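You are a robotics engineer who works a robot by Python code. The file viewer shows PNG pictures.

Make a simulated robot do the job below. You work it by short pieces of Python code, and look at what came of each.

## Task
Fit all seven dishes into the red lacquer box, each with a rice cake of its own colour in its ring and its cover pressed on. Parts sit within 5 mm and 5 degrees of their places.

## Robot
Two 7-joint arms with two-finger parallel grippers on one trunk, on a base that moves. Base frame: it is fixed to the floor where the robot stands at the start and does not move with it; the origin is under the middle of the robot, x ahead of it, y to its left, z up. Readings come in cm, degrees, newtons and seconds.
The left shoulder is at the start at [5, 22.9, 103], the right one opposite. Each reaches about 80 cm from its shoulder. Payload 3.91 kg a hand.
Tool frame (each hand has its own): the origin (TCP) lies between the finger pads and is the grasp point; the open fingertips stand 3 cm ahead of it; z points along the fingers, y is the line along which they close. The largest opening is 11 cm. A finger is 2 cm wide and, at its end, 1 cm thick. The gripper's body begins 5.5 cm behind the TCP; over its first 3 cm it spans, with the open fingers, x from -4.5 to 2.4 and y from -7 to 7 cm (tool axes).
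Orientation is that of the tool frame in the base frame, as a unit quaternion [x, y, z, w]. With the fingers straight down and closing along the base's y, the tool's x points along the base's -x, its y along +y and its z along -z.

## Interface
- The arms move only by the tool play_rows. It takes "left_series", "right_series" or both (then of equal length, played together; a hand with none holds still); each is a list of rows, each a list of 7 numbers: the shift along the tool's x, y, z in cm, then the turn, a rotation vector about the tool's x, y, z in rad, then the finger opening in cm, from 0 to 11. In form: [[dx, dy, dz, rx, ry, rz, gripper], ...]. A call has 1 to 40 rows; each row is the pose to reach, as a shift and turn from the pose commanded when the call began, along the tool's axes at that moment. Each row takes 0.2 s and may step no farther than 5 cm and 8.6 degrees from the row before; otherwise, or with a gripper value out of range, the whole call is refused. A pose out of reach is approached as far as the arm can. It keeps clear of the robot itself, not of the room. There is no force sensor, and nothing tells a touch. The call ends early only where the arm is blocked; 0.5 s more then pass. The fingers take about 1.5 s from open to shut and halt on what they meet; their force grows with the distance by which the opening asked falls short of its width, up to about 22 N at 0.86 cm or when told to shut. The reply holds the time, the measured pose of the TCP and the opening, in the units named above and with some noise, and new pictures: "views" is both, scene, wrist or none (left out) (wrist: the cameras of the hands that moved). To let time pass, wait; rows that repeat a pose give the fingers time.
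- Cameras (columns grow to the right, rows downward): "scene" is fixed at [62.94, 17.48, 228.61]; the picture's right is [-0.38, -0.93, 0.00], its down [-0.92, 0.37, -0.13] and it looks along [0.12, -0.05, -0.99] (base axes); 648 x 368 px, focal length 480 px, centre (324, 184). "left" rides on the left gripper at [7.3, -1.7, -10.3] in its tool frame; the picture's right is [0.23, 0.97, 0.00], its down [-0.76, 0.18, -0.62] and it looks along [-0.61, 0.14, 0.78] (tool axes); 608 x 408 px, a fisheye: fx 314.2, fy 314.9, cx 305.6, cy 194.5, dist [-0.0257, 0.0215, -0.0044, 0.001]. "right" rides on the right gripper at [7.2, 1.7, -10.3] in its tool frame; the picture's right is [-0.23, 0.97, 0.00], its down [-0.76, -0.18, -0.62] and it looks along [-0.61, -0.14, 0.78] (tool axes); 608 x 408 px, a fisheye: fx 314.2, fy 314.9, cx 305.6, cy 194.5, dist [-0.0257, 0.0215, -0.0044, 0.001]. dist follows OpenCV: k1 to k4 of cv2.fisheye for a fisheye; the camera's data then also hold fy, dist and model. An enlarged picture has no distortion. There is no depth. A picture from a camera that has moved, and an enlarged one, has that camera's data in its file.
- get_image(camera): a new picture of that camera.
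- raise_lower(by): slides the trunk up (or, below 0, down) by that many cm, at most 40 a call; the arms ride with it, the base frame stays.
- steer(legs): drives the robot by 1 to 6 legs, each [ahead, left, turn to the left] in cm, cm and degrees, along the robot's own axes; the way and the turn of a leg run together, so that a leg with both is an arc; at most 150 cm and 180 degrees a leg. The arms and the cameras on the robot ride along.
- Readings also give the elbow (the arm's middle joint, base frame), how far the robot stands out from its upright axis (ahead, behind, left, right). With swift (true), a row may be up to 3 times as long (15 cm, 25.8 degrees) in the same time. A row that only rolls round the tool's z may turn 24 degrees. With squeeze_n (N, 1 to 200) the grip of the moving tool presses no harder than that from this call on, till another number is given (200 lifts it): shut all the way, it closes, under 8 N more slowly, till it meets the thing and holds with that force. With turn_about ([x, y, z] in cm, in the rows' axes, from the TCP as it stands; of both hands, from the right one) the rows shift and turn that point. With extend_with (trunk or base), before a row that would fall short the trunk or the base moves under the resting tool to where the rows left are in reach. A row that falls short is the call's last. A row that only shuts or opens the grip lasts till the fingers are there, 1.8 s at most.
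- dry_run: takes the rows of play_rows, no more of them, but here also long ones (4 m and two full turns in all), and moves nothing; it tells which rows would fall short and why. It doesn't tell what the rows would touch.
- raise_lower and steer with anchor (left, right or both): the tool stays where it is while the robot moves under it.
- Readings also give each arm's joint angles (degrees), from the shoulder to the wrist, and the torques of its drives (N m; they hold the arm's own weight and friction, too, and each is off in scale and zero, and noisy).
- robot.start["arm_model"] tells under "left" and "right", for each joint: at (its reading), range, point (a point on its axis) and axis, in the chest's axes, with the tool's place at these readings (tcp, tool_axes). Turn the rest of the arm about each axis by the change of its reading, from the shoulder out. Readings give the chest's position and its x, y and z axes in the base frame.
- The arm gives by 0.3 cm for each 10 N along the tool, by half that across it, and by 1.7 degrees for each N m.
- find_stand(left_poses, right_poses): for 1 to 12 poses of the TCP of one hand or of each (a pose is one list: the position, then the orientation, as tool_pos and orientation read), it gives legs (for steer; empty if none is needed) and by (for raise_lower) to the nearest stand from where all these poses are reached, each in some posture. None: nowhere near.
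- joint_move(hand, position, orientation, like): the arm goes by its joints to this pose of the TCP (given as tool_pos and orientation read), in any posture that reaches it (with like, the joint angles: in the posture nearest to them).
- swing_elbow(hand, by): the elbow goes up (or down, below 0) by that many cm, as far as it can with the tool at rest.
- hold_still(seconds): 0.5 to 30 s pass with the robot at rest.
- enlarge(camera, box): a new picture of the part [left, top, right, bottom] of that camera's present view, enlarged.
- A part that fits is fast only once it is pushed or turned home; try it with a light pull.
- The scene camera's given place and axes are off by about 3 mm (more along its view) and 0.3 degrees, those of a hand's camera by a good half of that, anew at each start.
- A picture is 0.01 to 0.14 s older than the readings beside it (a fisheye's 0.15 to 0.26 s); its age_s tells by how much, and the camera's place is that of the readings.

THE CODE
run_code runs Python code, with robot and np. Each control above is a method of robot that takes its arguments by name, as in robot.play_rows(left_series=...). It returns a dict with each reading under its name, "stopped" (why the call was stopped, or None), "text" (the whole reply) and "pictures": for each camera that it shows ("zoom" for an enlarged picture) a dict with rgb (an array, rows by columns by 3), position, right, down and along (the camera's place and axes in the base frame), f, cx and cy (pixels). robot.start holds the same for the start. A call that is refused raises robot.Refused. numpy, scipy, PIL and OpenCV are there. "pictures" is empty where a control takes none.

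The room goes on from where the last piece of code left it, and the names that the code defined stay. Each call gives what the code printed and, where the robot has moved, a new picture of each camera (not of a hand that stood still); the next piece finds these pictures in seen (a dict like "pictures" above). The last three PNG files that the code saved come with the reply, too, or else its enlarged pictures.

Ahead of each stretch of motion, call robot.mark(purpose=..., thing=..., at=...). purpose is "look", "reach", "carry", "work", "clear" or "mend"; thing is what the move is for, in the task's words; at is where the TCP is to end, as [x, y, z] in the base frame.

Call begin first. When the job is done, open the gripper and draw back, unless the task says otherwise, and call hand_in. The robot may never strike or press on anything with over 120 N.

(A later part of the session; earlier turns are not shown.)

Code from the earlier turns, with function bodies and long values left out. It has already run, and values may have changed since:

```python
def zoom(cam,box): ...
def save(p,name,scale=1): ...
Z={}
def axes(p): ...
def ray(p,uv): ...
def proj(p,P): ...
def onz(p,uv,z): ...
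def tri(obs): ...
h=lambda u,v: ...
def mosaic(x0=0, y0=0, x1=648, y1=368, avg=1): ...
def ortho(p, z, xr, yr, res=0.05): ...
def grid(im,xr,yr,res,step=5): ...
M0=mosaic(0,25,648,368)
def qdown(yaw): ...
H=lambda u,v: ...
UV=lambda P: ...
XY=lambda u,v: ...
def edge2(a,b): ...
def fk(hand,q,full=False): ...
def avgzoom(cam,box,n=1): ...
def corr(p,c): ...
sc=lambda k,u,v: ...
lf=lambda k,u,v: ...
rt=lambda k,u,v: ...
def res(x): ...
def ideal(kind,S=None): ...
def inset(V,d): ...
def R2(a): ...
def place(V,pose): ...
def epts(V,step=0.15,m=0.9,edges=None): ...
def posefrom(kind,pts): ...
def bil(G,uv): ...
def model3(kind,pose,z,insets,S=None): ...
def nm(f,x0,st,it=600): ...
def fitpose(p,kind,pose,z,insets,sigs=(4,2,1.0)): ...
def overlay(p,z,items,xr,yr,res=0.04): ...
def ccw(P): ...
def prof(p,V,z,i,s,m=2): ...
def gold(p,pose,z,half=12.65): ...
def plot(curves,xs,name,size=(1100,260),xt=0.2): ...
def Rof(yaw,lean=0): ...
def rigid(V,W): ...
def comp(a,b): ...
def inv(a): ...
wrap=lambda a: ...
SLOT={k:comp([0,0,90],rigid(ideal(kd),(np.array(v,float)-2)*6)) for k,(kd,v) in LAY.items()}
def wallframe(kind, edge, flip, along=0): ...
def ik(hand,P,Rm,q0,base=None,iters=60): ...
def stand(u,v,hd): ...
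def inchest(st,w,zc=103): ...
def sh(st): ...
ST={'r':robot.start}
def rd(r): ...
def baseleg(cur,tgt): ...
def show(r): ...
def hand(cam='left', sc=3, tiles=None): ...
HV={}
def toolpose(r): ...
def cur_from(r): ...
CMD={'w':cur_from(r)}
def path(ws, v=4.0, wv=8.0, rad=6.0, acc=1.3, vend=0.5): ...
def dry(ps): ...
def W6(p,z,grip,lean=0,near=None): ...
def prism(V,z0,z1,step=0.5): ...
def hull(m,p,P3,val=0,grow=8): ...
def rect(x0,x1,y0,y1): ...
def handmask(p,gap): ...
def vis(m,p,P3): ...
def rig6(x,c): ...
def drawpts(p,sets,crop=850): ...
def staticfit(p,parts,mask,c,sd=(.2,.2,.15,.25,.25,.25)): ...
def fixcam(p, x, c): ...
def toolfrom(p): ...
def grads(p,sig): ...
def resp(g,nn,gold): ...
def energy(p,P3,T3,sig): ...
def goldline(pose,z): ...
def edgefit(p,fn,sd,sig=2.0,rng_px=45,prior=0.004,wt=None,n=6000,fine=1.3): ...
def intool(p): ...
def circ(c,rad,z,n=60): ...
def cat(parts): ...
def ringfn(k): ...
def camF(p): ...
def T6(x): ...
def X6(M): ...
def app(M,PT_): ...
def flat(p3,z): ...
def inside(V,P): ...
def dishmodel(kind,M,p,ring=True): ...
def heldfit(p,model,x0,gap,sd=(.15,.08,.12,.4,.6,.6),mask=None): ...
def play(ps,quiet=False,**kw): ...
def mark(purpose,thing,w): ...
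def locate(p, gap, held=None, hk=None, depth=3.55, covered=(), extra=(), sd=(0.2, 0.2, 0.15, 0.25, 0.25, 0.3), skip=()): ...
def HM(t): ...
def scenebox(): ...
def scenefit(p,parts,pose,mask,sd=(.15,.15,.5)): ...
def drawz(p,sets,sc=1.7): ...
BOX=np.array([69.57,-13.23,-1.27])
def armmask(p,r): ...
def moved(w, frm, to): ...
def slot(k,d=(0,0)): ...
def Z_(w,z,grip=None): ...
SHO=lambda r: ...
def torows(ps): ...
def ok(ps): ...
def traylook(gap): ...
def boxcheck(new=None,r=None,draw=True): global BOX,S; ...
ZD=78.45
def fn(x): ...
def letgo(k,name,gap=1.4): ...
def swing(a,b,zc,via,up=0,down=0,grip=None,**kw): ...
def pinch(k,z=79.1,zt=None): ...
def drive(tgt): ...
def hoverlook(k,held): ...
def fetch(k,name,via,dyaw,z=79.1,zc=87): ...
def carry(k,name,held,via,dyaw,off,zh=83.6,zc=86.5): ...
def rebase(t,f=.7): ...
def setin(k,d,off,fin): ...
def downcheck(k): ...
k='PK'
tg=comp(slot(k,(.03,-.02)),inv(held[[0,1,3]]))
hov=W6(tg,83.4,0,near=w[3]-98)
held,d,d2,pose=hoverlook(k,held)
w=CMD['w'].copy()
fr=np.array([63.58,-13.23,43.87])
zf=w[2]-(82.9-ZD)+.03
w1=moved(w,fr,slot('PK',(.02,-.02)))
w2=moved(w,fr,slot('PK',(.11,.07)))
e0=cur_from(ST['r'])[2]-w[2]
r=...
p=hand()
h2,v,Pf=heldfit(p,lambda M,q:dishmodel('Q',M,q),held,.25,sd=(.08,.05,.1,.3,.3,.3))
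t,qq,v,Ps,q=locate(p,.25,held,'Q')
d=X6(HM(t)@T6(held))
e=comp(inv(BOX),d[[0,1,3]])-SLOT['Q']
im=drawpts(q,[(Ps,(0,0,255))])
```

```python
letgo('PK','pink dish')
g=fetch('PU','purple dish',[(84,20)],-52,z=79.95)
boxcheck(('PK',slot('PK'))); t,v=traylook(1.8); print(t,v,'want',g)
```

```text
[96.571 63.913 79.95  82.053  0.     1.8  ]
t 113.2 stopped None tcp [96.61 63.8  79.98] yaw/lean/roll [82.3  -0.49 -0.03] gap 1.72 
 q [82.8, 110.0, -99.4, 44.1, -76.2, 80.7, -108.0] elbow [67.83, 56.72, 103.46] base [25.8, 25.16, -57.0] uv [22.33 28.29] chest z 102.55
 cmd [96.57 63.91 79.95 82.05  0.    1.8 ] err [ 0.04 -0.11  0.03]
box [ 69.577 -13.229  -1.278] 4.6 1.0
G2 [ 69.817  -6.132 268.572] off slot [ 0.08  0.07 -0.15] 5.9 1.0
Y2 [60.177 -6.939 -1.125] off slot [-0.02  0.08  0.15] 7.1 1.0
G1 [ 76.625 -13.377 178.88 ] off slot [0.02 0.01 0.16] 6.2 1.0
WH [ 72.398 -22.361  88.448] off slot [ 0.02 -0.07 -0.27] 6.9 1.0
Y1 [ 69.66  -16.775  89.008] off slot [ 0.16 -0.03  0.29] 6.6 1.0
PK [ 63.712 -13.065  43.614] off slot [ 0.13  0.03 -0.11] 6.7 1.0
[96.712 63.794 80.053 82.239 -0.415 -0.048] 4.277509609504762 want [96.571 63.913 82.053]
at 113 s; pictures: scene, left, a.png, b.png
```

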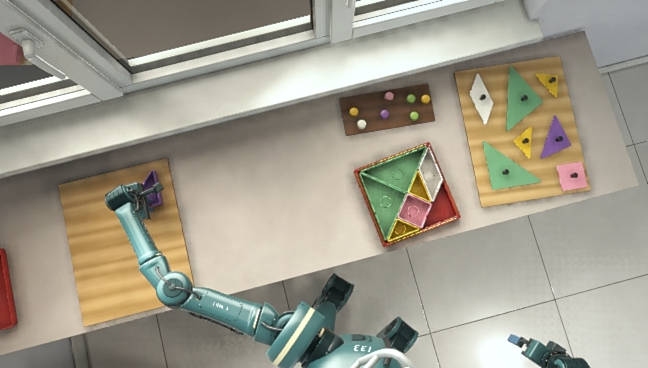

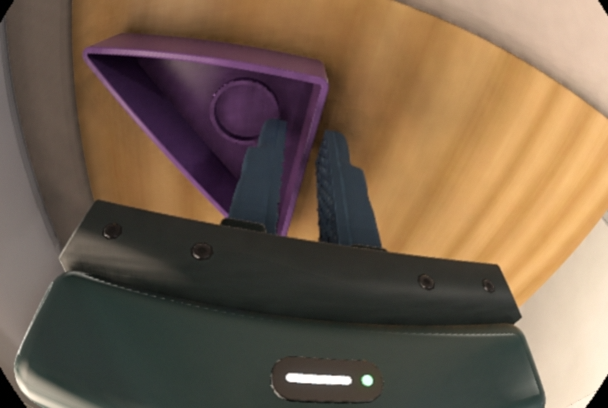

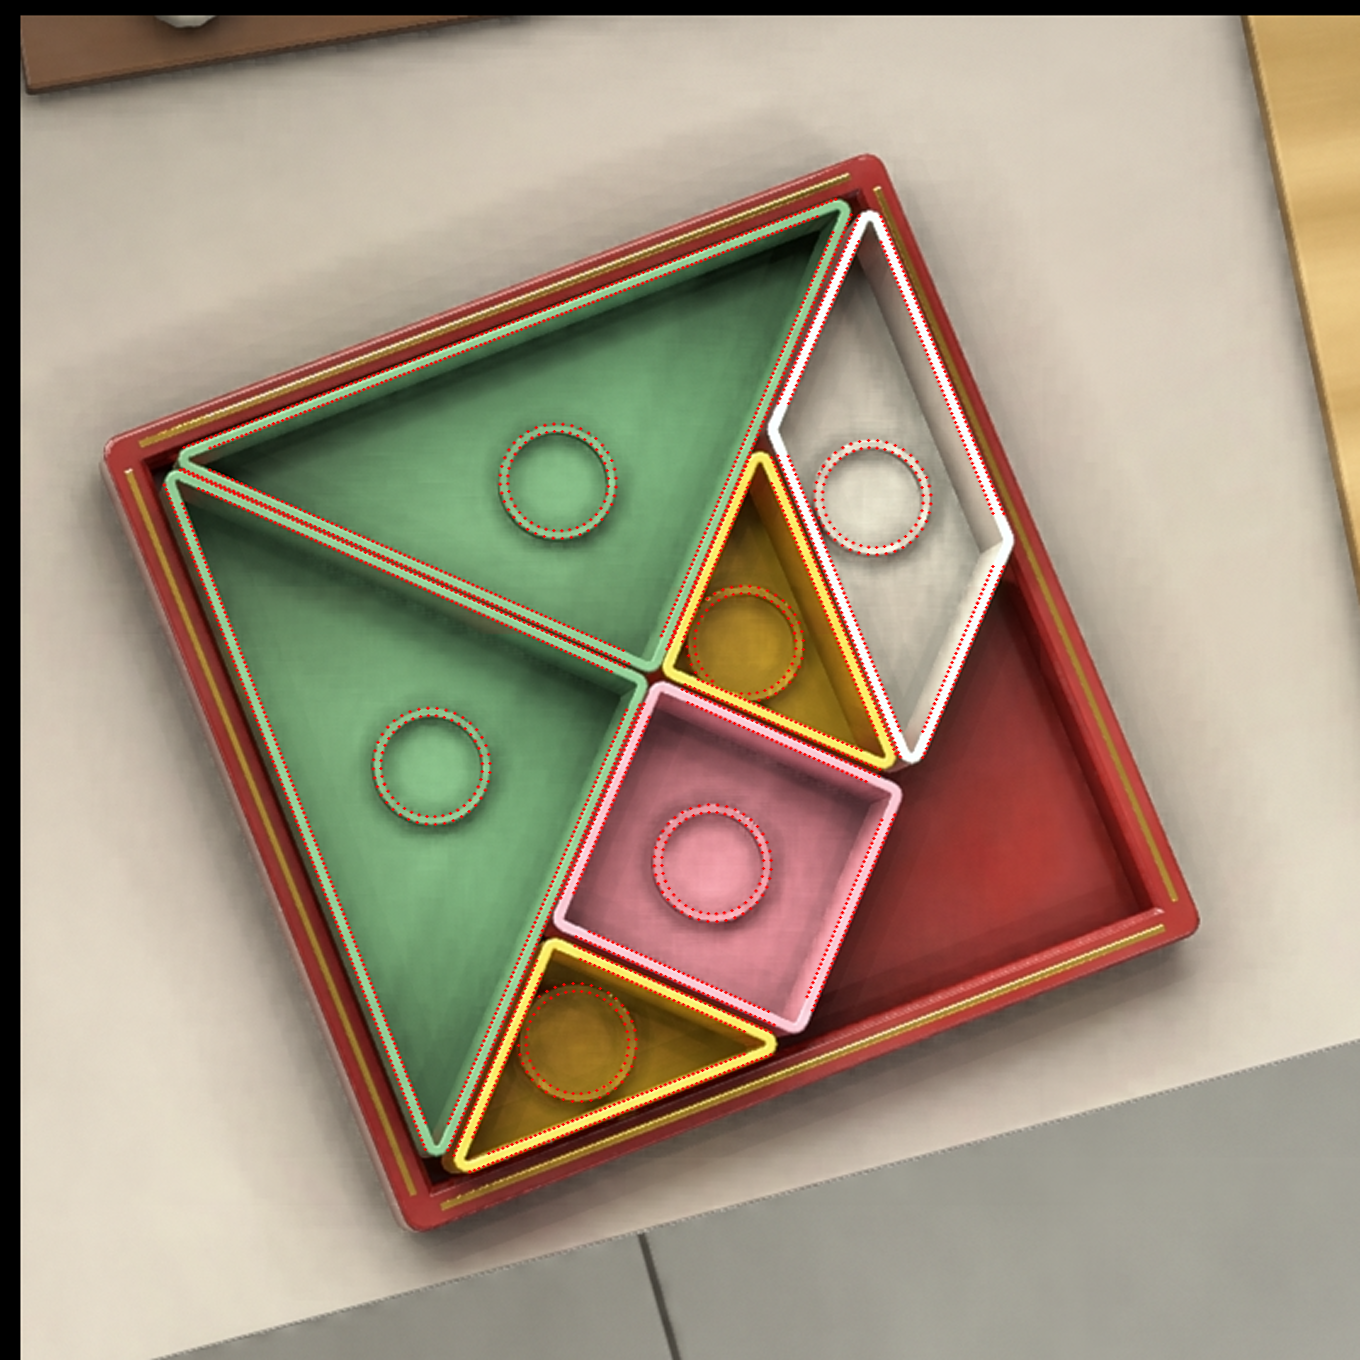

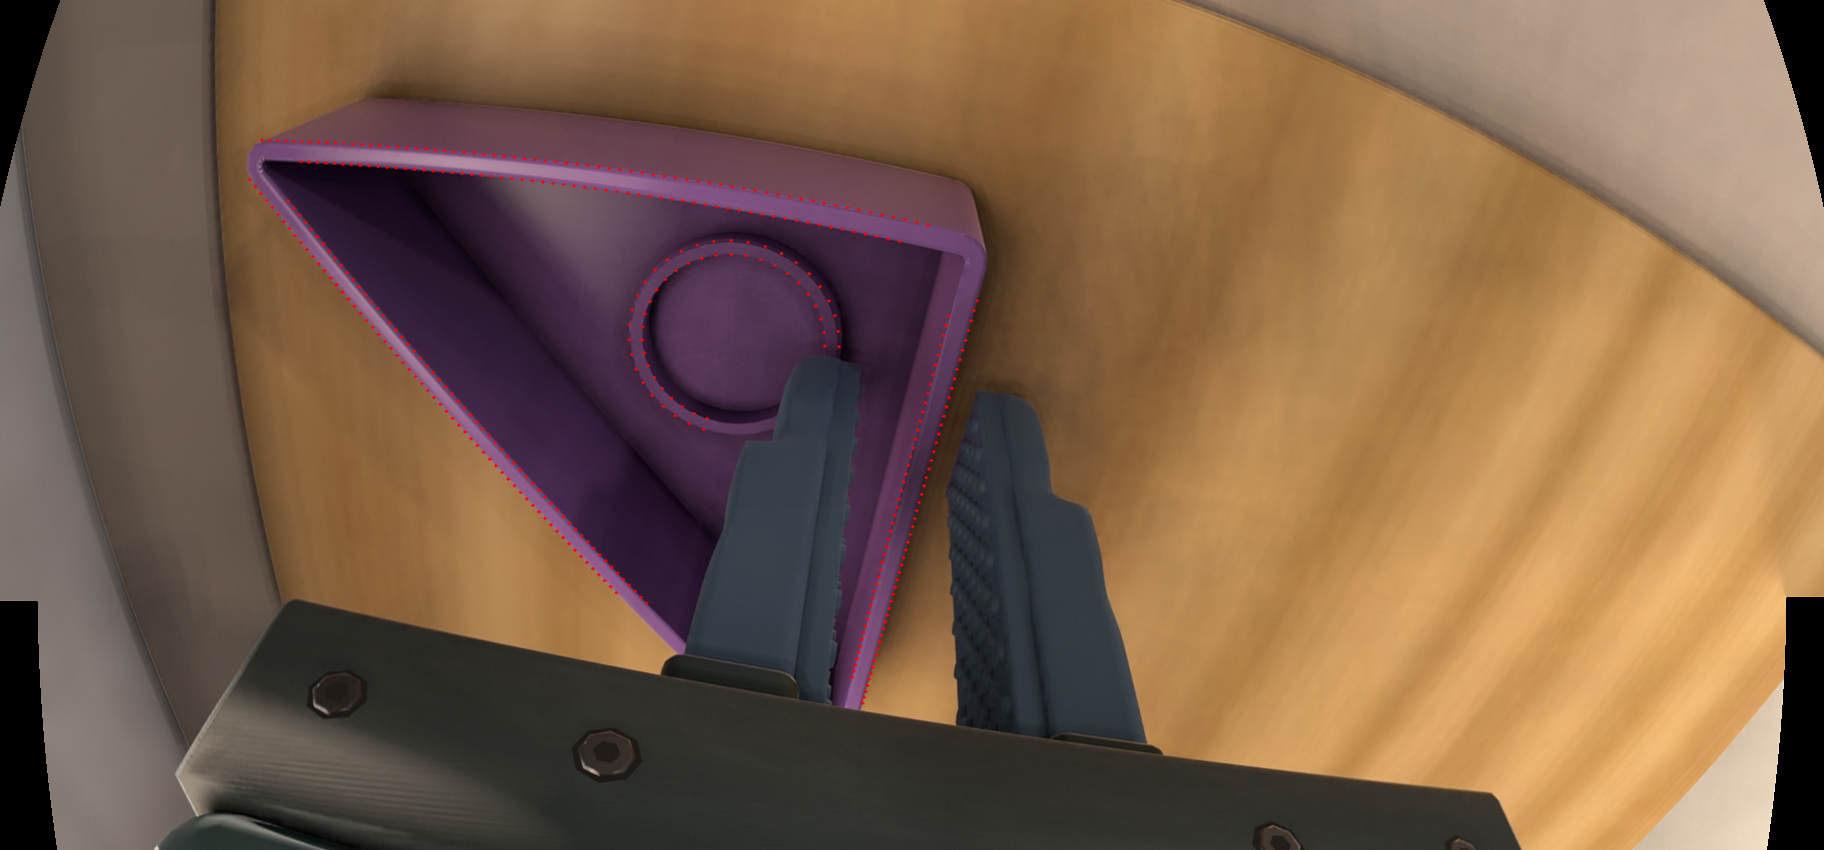

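```python
k='PU'; held=pinch(k,z=79.95,zt=80.07)
carry(k,'purple dish',held,[(85,18)],7,(-.2,-.2),zh=84.3,zc=87.3)
held,d,d2,pose=hoverlook(k,held)
```

```text
t 113.7 stopped None tcp [96.62 63.8  79.98] yaw/lean/roll [81.72 -0.4  -0.11] gap 0.24 
 q [82.8, 110.0, -99.4, 44.1, -76.2, 80.8, -108.5] elbow [67.83, 56.72, 103.46] base [25.8, 25.16, -57.0] uv [22.33 28.29] chest z 102.54
 cmd [96.57 63.91 79.95 82.05  0.    0.  ] err [ 0.05 -0.11  0.03]
held [ -0.379  -3.318  -1.695 135.151   0.141  -0.113] 4.42 planned [  -0.456   -3.3     -1.71  -225.       0.       0.   ]
[ 57.393 -21.257  84.3    88.572   0.      0.   ]
t 120.0 stopped None tcp [ 57.33 -21.43  84.52] yaw/lean/roll [88.62 -0.24 -0.08] gap 0.25 
 q [84.7, 4.8, -78.3, 57.8, -100.7, 96.4, 17.4] elbow [64.96, 7.61, 100.74] base [25.8, 25.16, -57.0] uv [22.33 28.29] chest z 102.9
 cmd [ 57.39 -21.26  84.3   88.57   0.     0.  ] err [-0.06 -0.17  0.22]
held now [ -0.399  -3.314  -1.705 134.972   0.162  -0.287] 5.26
tool [ 57.295 -21.444  84.507  88.512  -0.18   -0.079] 6.08 
hand cam: dish [  60.602  -21.925   82.813 -136.426    0.08    -0.017]
readings: dish [  60.636  -21.906   82.822 -136.315   -0.02    -0.029]
scene: dish [  60.555  -21.932 -136.599] z 82.89 5.0 0.33
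slot [ 60.905 -21.523 223.722]
at 120 s; pictures: scene, left, c.png, b.png, a.png
```

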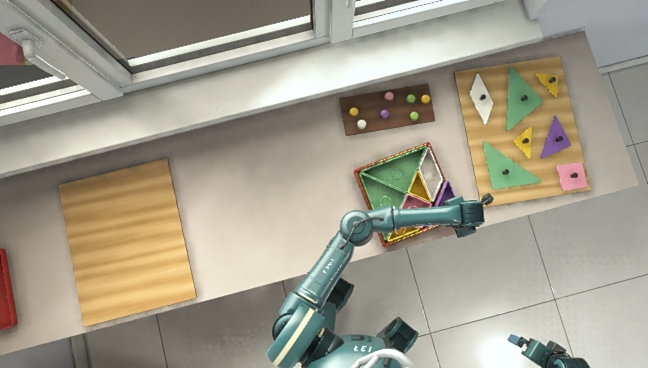

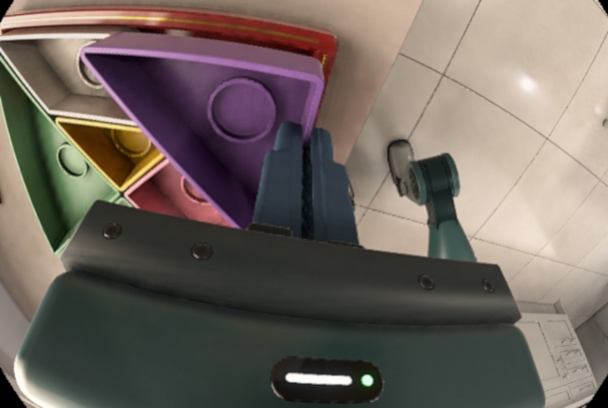

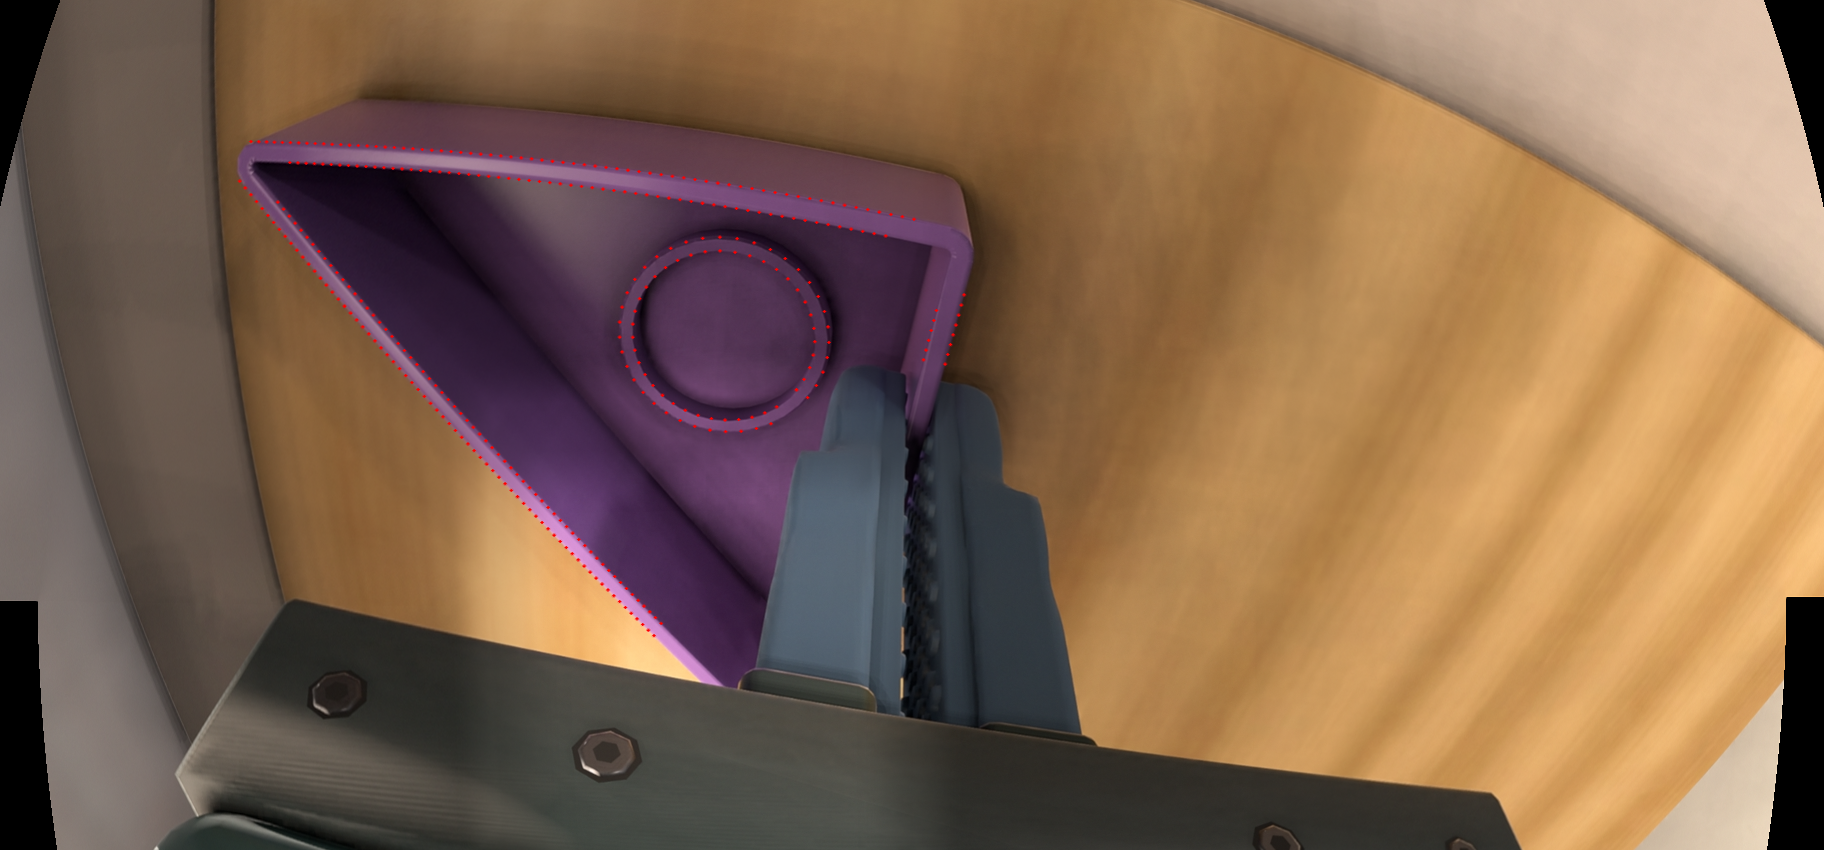

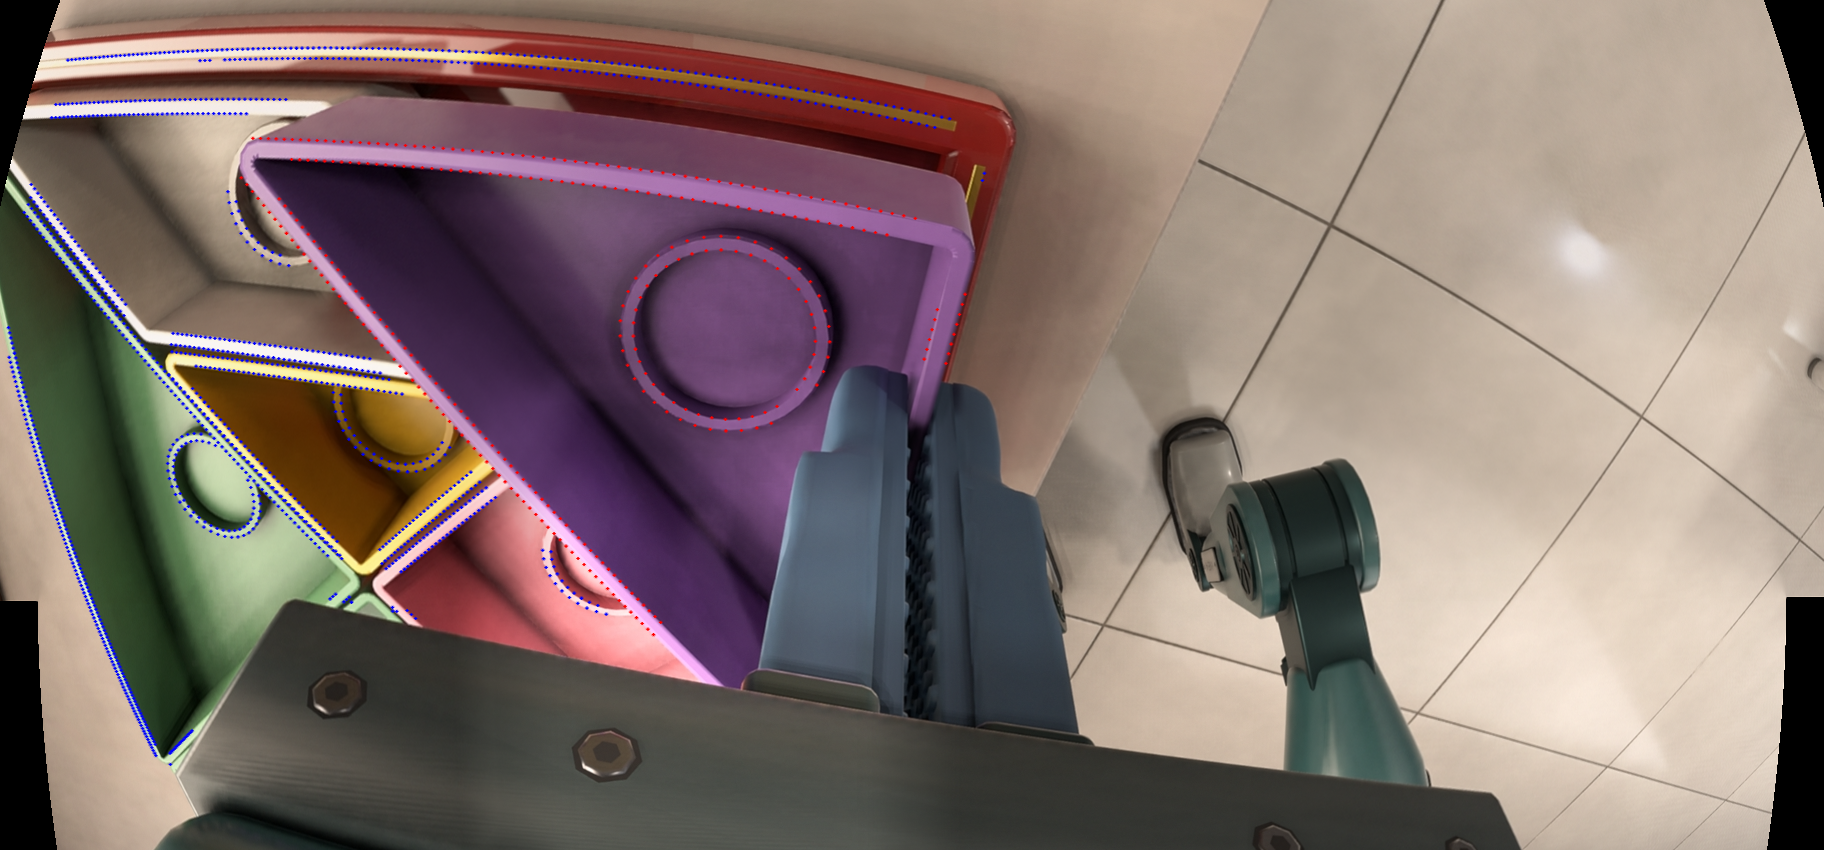

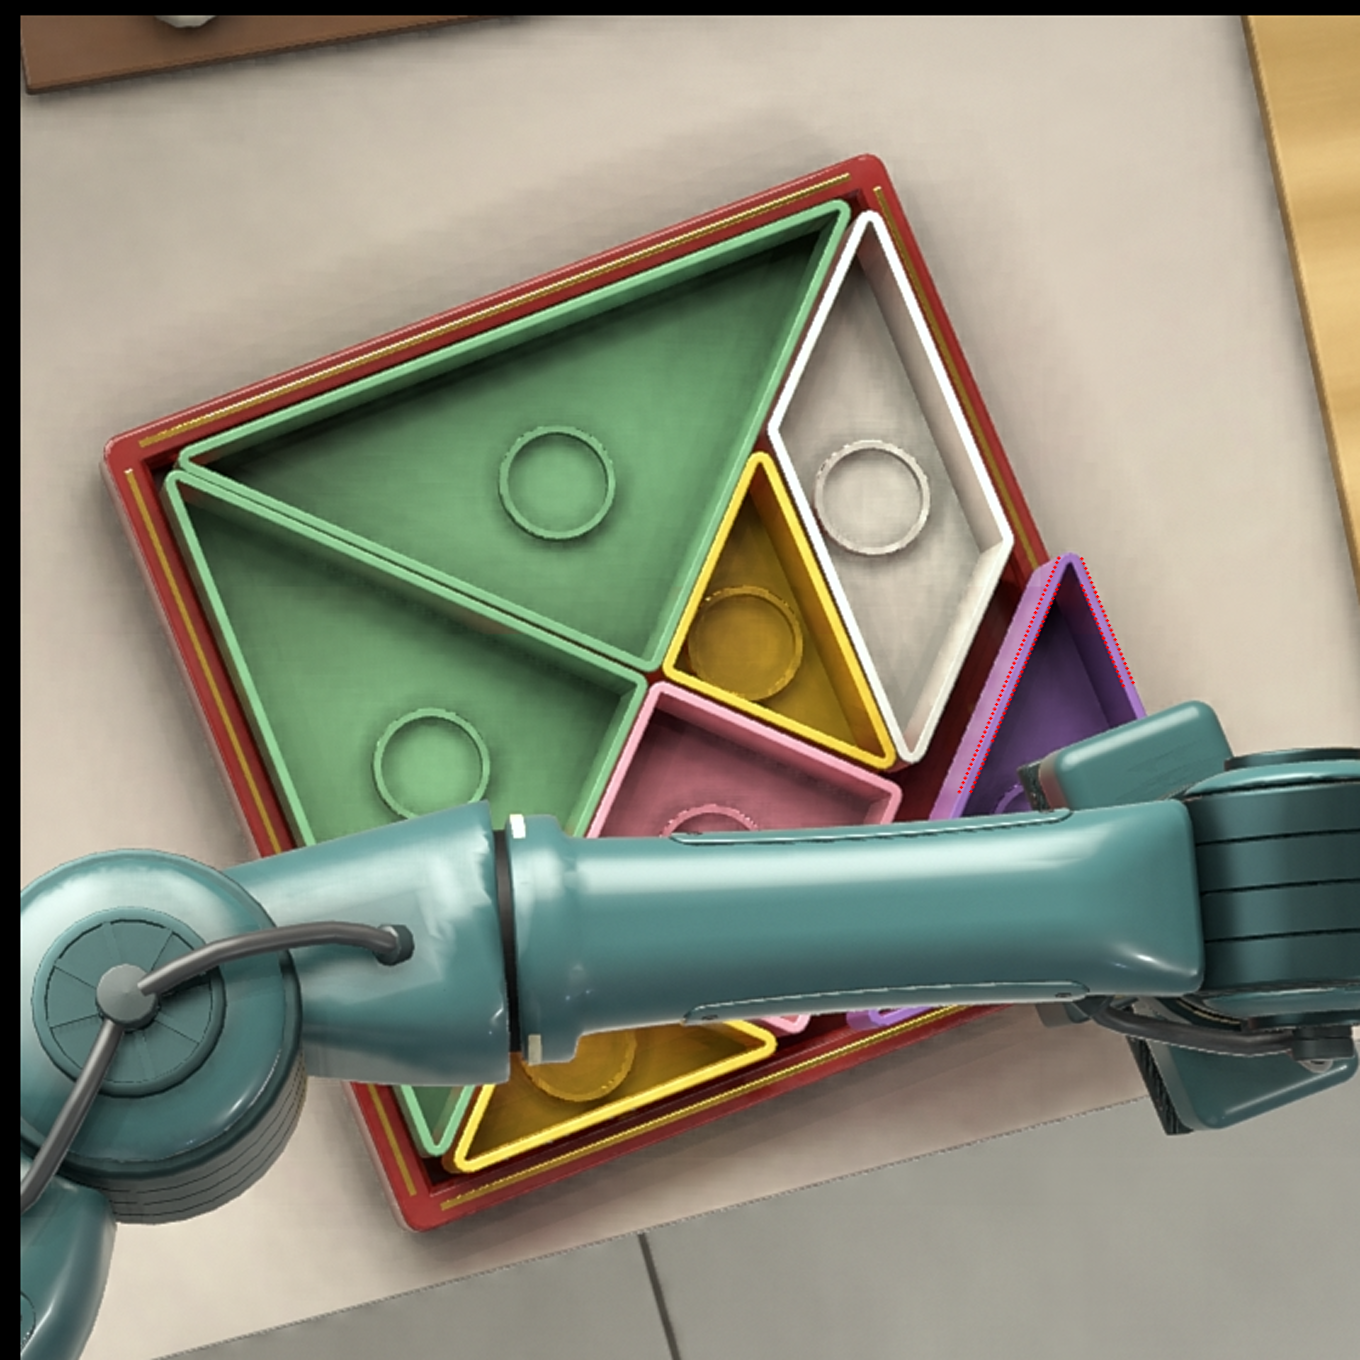

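```python
w=CMD['w'].copy(); fr=np.array([60.59,-21.93,223.55]); zf=w[2]-(82.82-ZD)+.02
w1=moved(w,fr,slot('PU',(-.2,-.25))); w2=moved(w,fr,slot('PU',(.03,.04)))
e0=cur_from(ST['r'])[2]-w[2]
r=play(path([Z_(w1,w[2]-1.3),Z_(w2,w[2]-2.0),Z_(w2,w[2]-3.2)],v=.6,acc=.5,vend=.3,rad=.15))
if cur_from(r)[2]-CMD['w'][2]-e0<.2:
    r=play(path([Z_(w2,zf)],v=.7,acc=.6,vend=.15))
p=hand(); h2,v,Pf=heldfit(p,lambda M,q:dishmodel('M',M,q),held,.25,sd=(.08,.05,.1,.3,.3,.3)); t,qq,v,Ps,q=locate(p,.25,held,'M'); d=X6(HM(t)@T6(held)); e=comp(inv(BOX),d[[0,1,3]])-SLOT['M']; print(h2,d,e)
im=drawpts(q,[(Ps,(0,0,255))]); save(drawpts(dict(camF(p),rgb=im),[(Pf,(255,0,0))]),'b.png')
```

```text
t 121.7 stopped None tcp [ 57.8  -20.89  81.29] yaw/lean/roll [88.62 -0.24 -0.08] gap 0.25 
 q [81.6, 6.3, -79.8, 59.7, -102.1, 93.5, 17.7] elbow [65.66, 8.16, 98.84] base [25.8, 25.16, -57.0] uv [22.33 28.29] chest z 102.9
 cmd [ 57.74 -20.82  81.1   88.74   0.     0.  ] err [ 0.06 -0.07  0.19]
t 122.7 stopped None tcp [ 57.81 -20.62  80.11] yaw/lean/roll [88.62 -0.24 -0.08] gap 0.25 
 q [80.6, 6.3, -80.3, 59.6, -102.6, 92.4, 17.7] elbow [65.37, 8.41, 98.29] base [25.8, 25.15, -57.0] uv [22.33 28.28] chest z 102.9
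 cmd [ 57.74 -20.82  79.95  88.74   0.     0.  ] err [0.07 0.2  0.16]
[ -0.398  -3.312  -1.704 135.003   0.114  -0.436] [  60.914  -21.266   78.54  -136.635    0.477    0.074] [   0.004    0.257 -360.357]
at 123 s; pictures: scene, left, b.png
```

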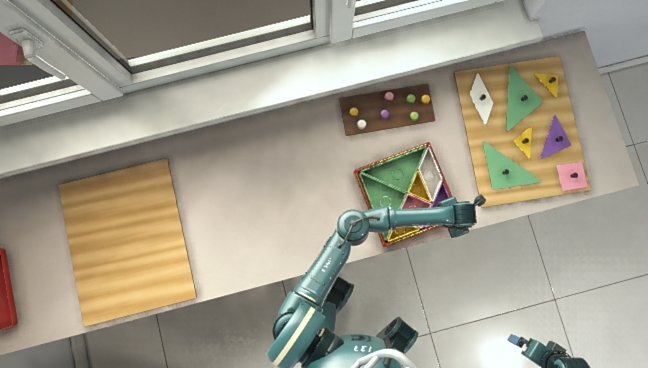

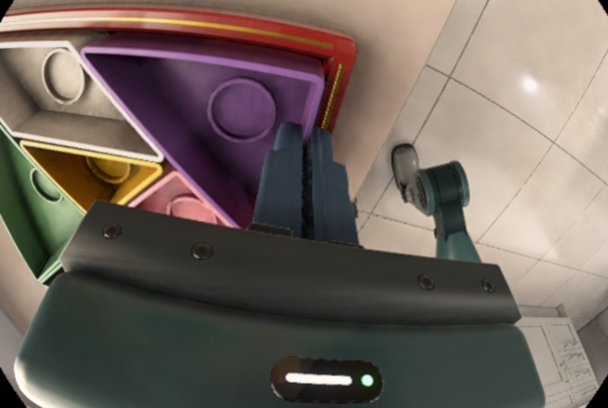

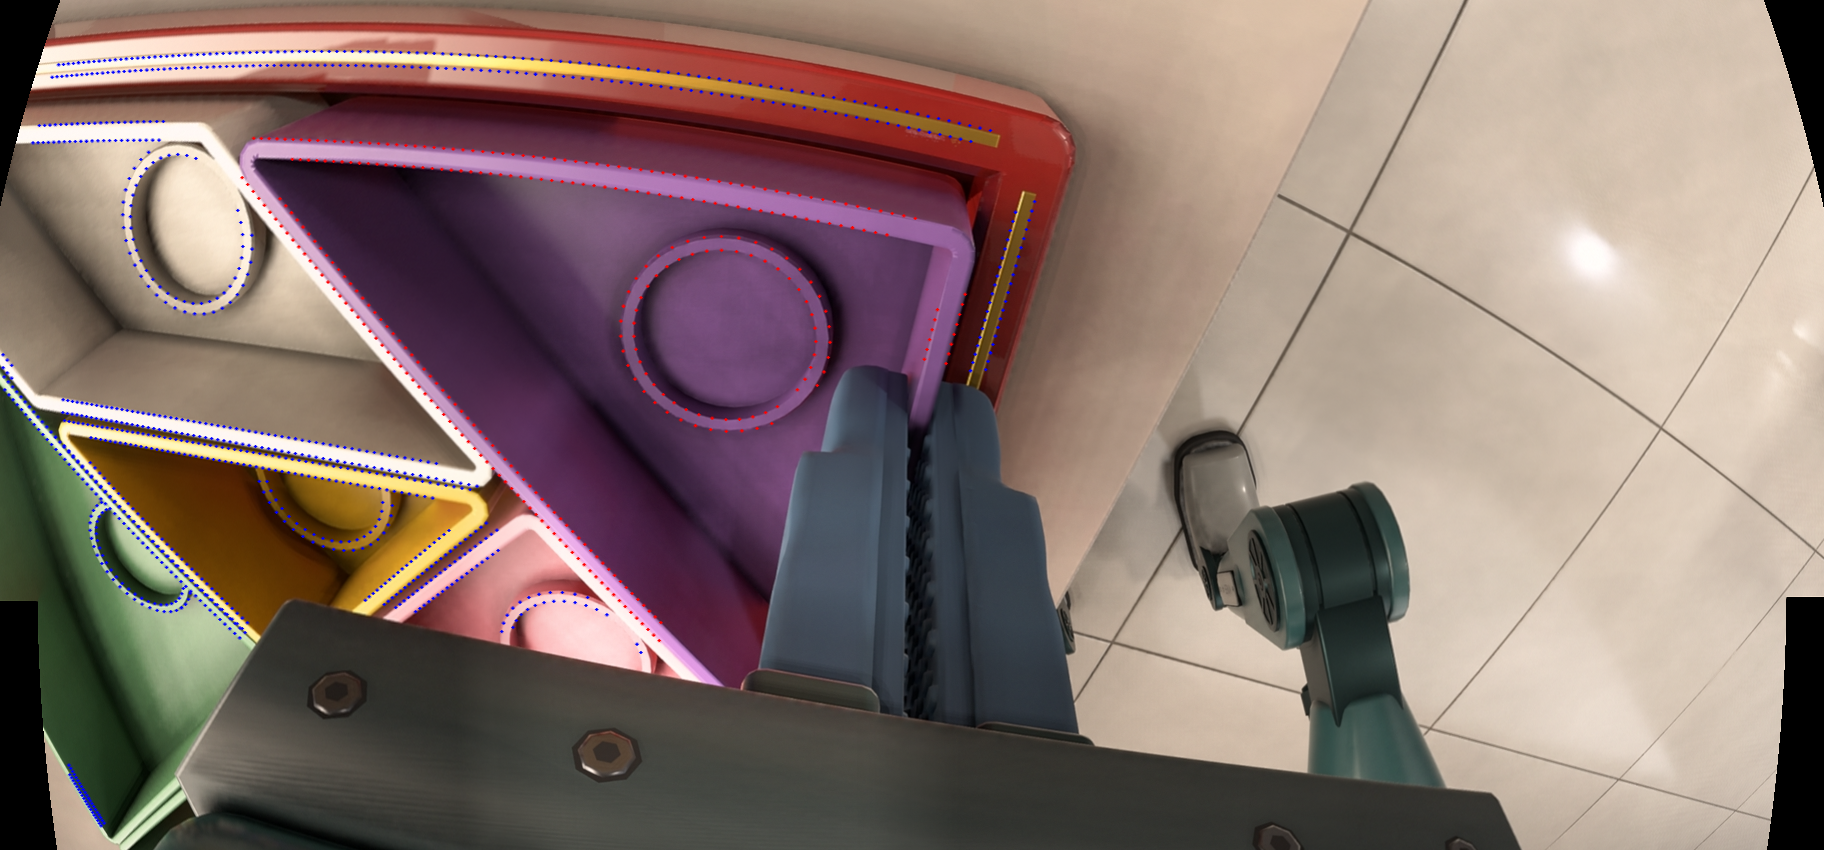

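```python
boxcheck(('PU',slot('PU',(0,.15))))
```

```text
box [ 69.593 -13.236  -1.195] 4.5 0.65
G2 [ 69.816  -6.132 268.554] off slot [ 0.07  0.08 -0.25] 5.7 0.66
Y2 [60.154 -6.954 -1.265] off slot [-0.05  0.08 -0.07] 8.1 0.1
G1 [ 76.625 -13.377 178.885] off slot [0.   0.01 0.08] 6.1 1.0
WH [ 72.435 -22.344  88.302] off slot [ 0.03 -0.05 -0.5 ] 6.7 1.0
Y1 [ 69.656 -16.774  89.108] off slot [ 0.14 -0.02  0.3 ] 6.4 1.0
PK [ 63.714 -13.073  43.612] off slot [ 0.12  0.04 -0.19] 7.5 0.37
PU [ 60.941 -21.358 223.688] off slot [ 0.    0.18 -0.12] 6.4 0.26
at 123 s; pictures: a.png
```

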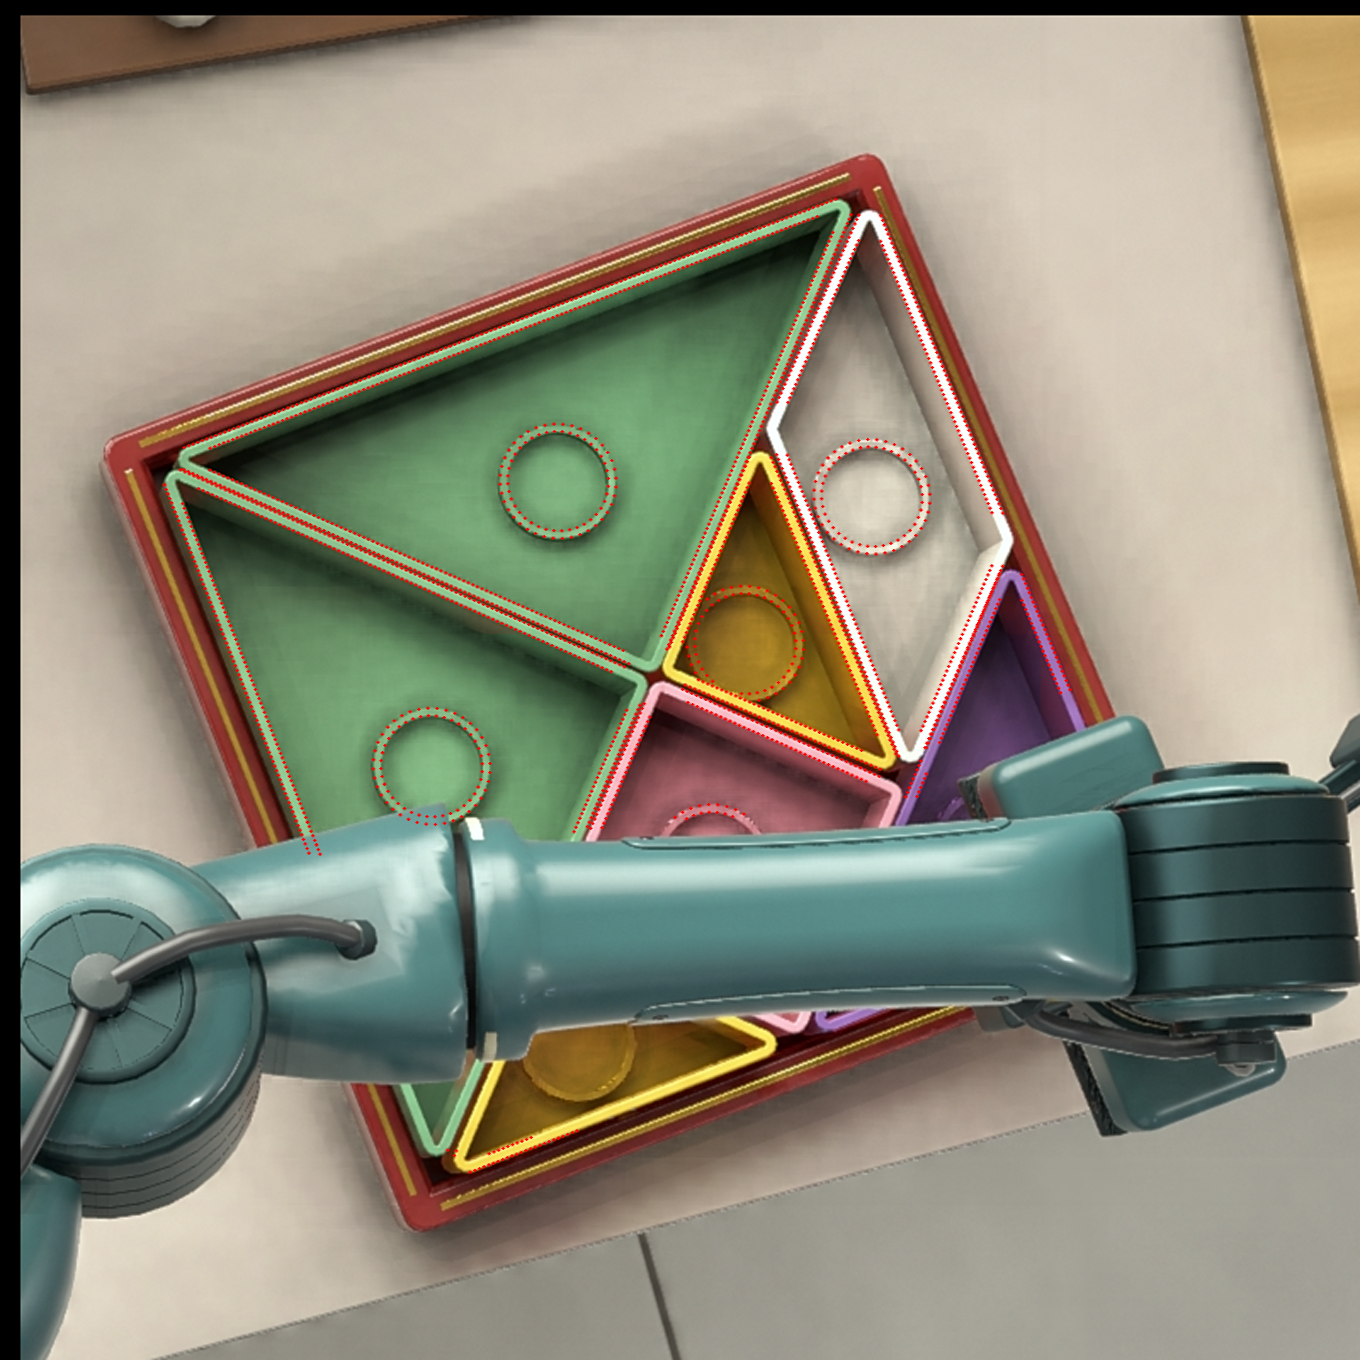

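```python
BOX=np.array([69.577,-13.23,-1.28])
w=CMD['w'].copy(); w[1]-=.2; w[2]+=.03; play([w],quiet=True)
letgo('PU','purple dish',1.4)
Mc=corr(M0,'scene')
xr=(84,112);yr=(-38,0)
save(grid(ortho(Mc,76.0,xr,yr,0.025),xr,yr,0.025,2),'a.png')
Rs=corr(Z['rs'],'right'); Ss=corr(Z['ss'],'scene')
print('sill low',edge2((Rs,H(900,270)),(Ss,H(400,308))),'top',edge2((Rs,H(900,310)),(Ss,H(400,290))),'back',edge2((Rs,H(900,111)),(Ss,H(850,187))))
HV['pu']=hand(); save(HV['pu']['rgb'][:850],'b.png')
```

```text
sill low [103.775  90.252] top [103.939  92.975] back [109.16   74.416]
at 124 s; pictures: scene, left, a.png, b.png
```

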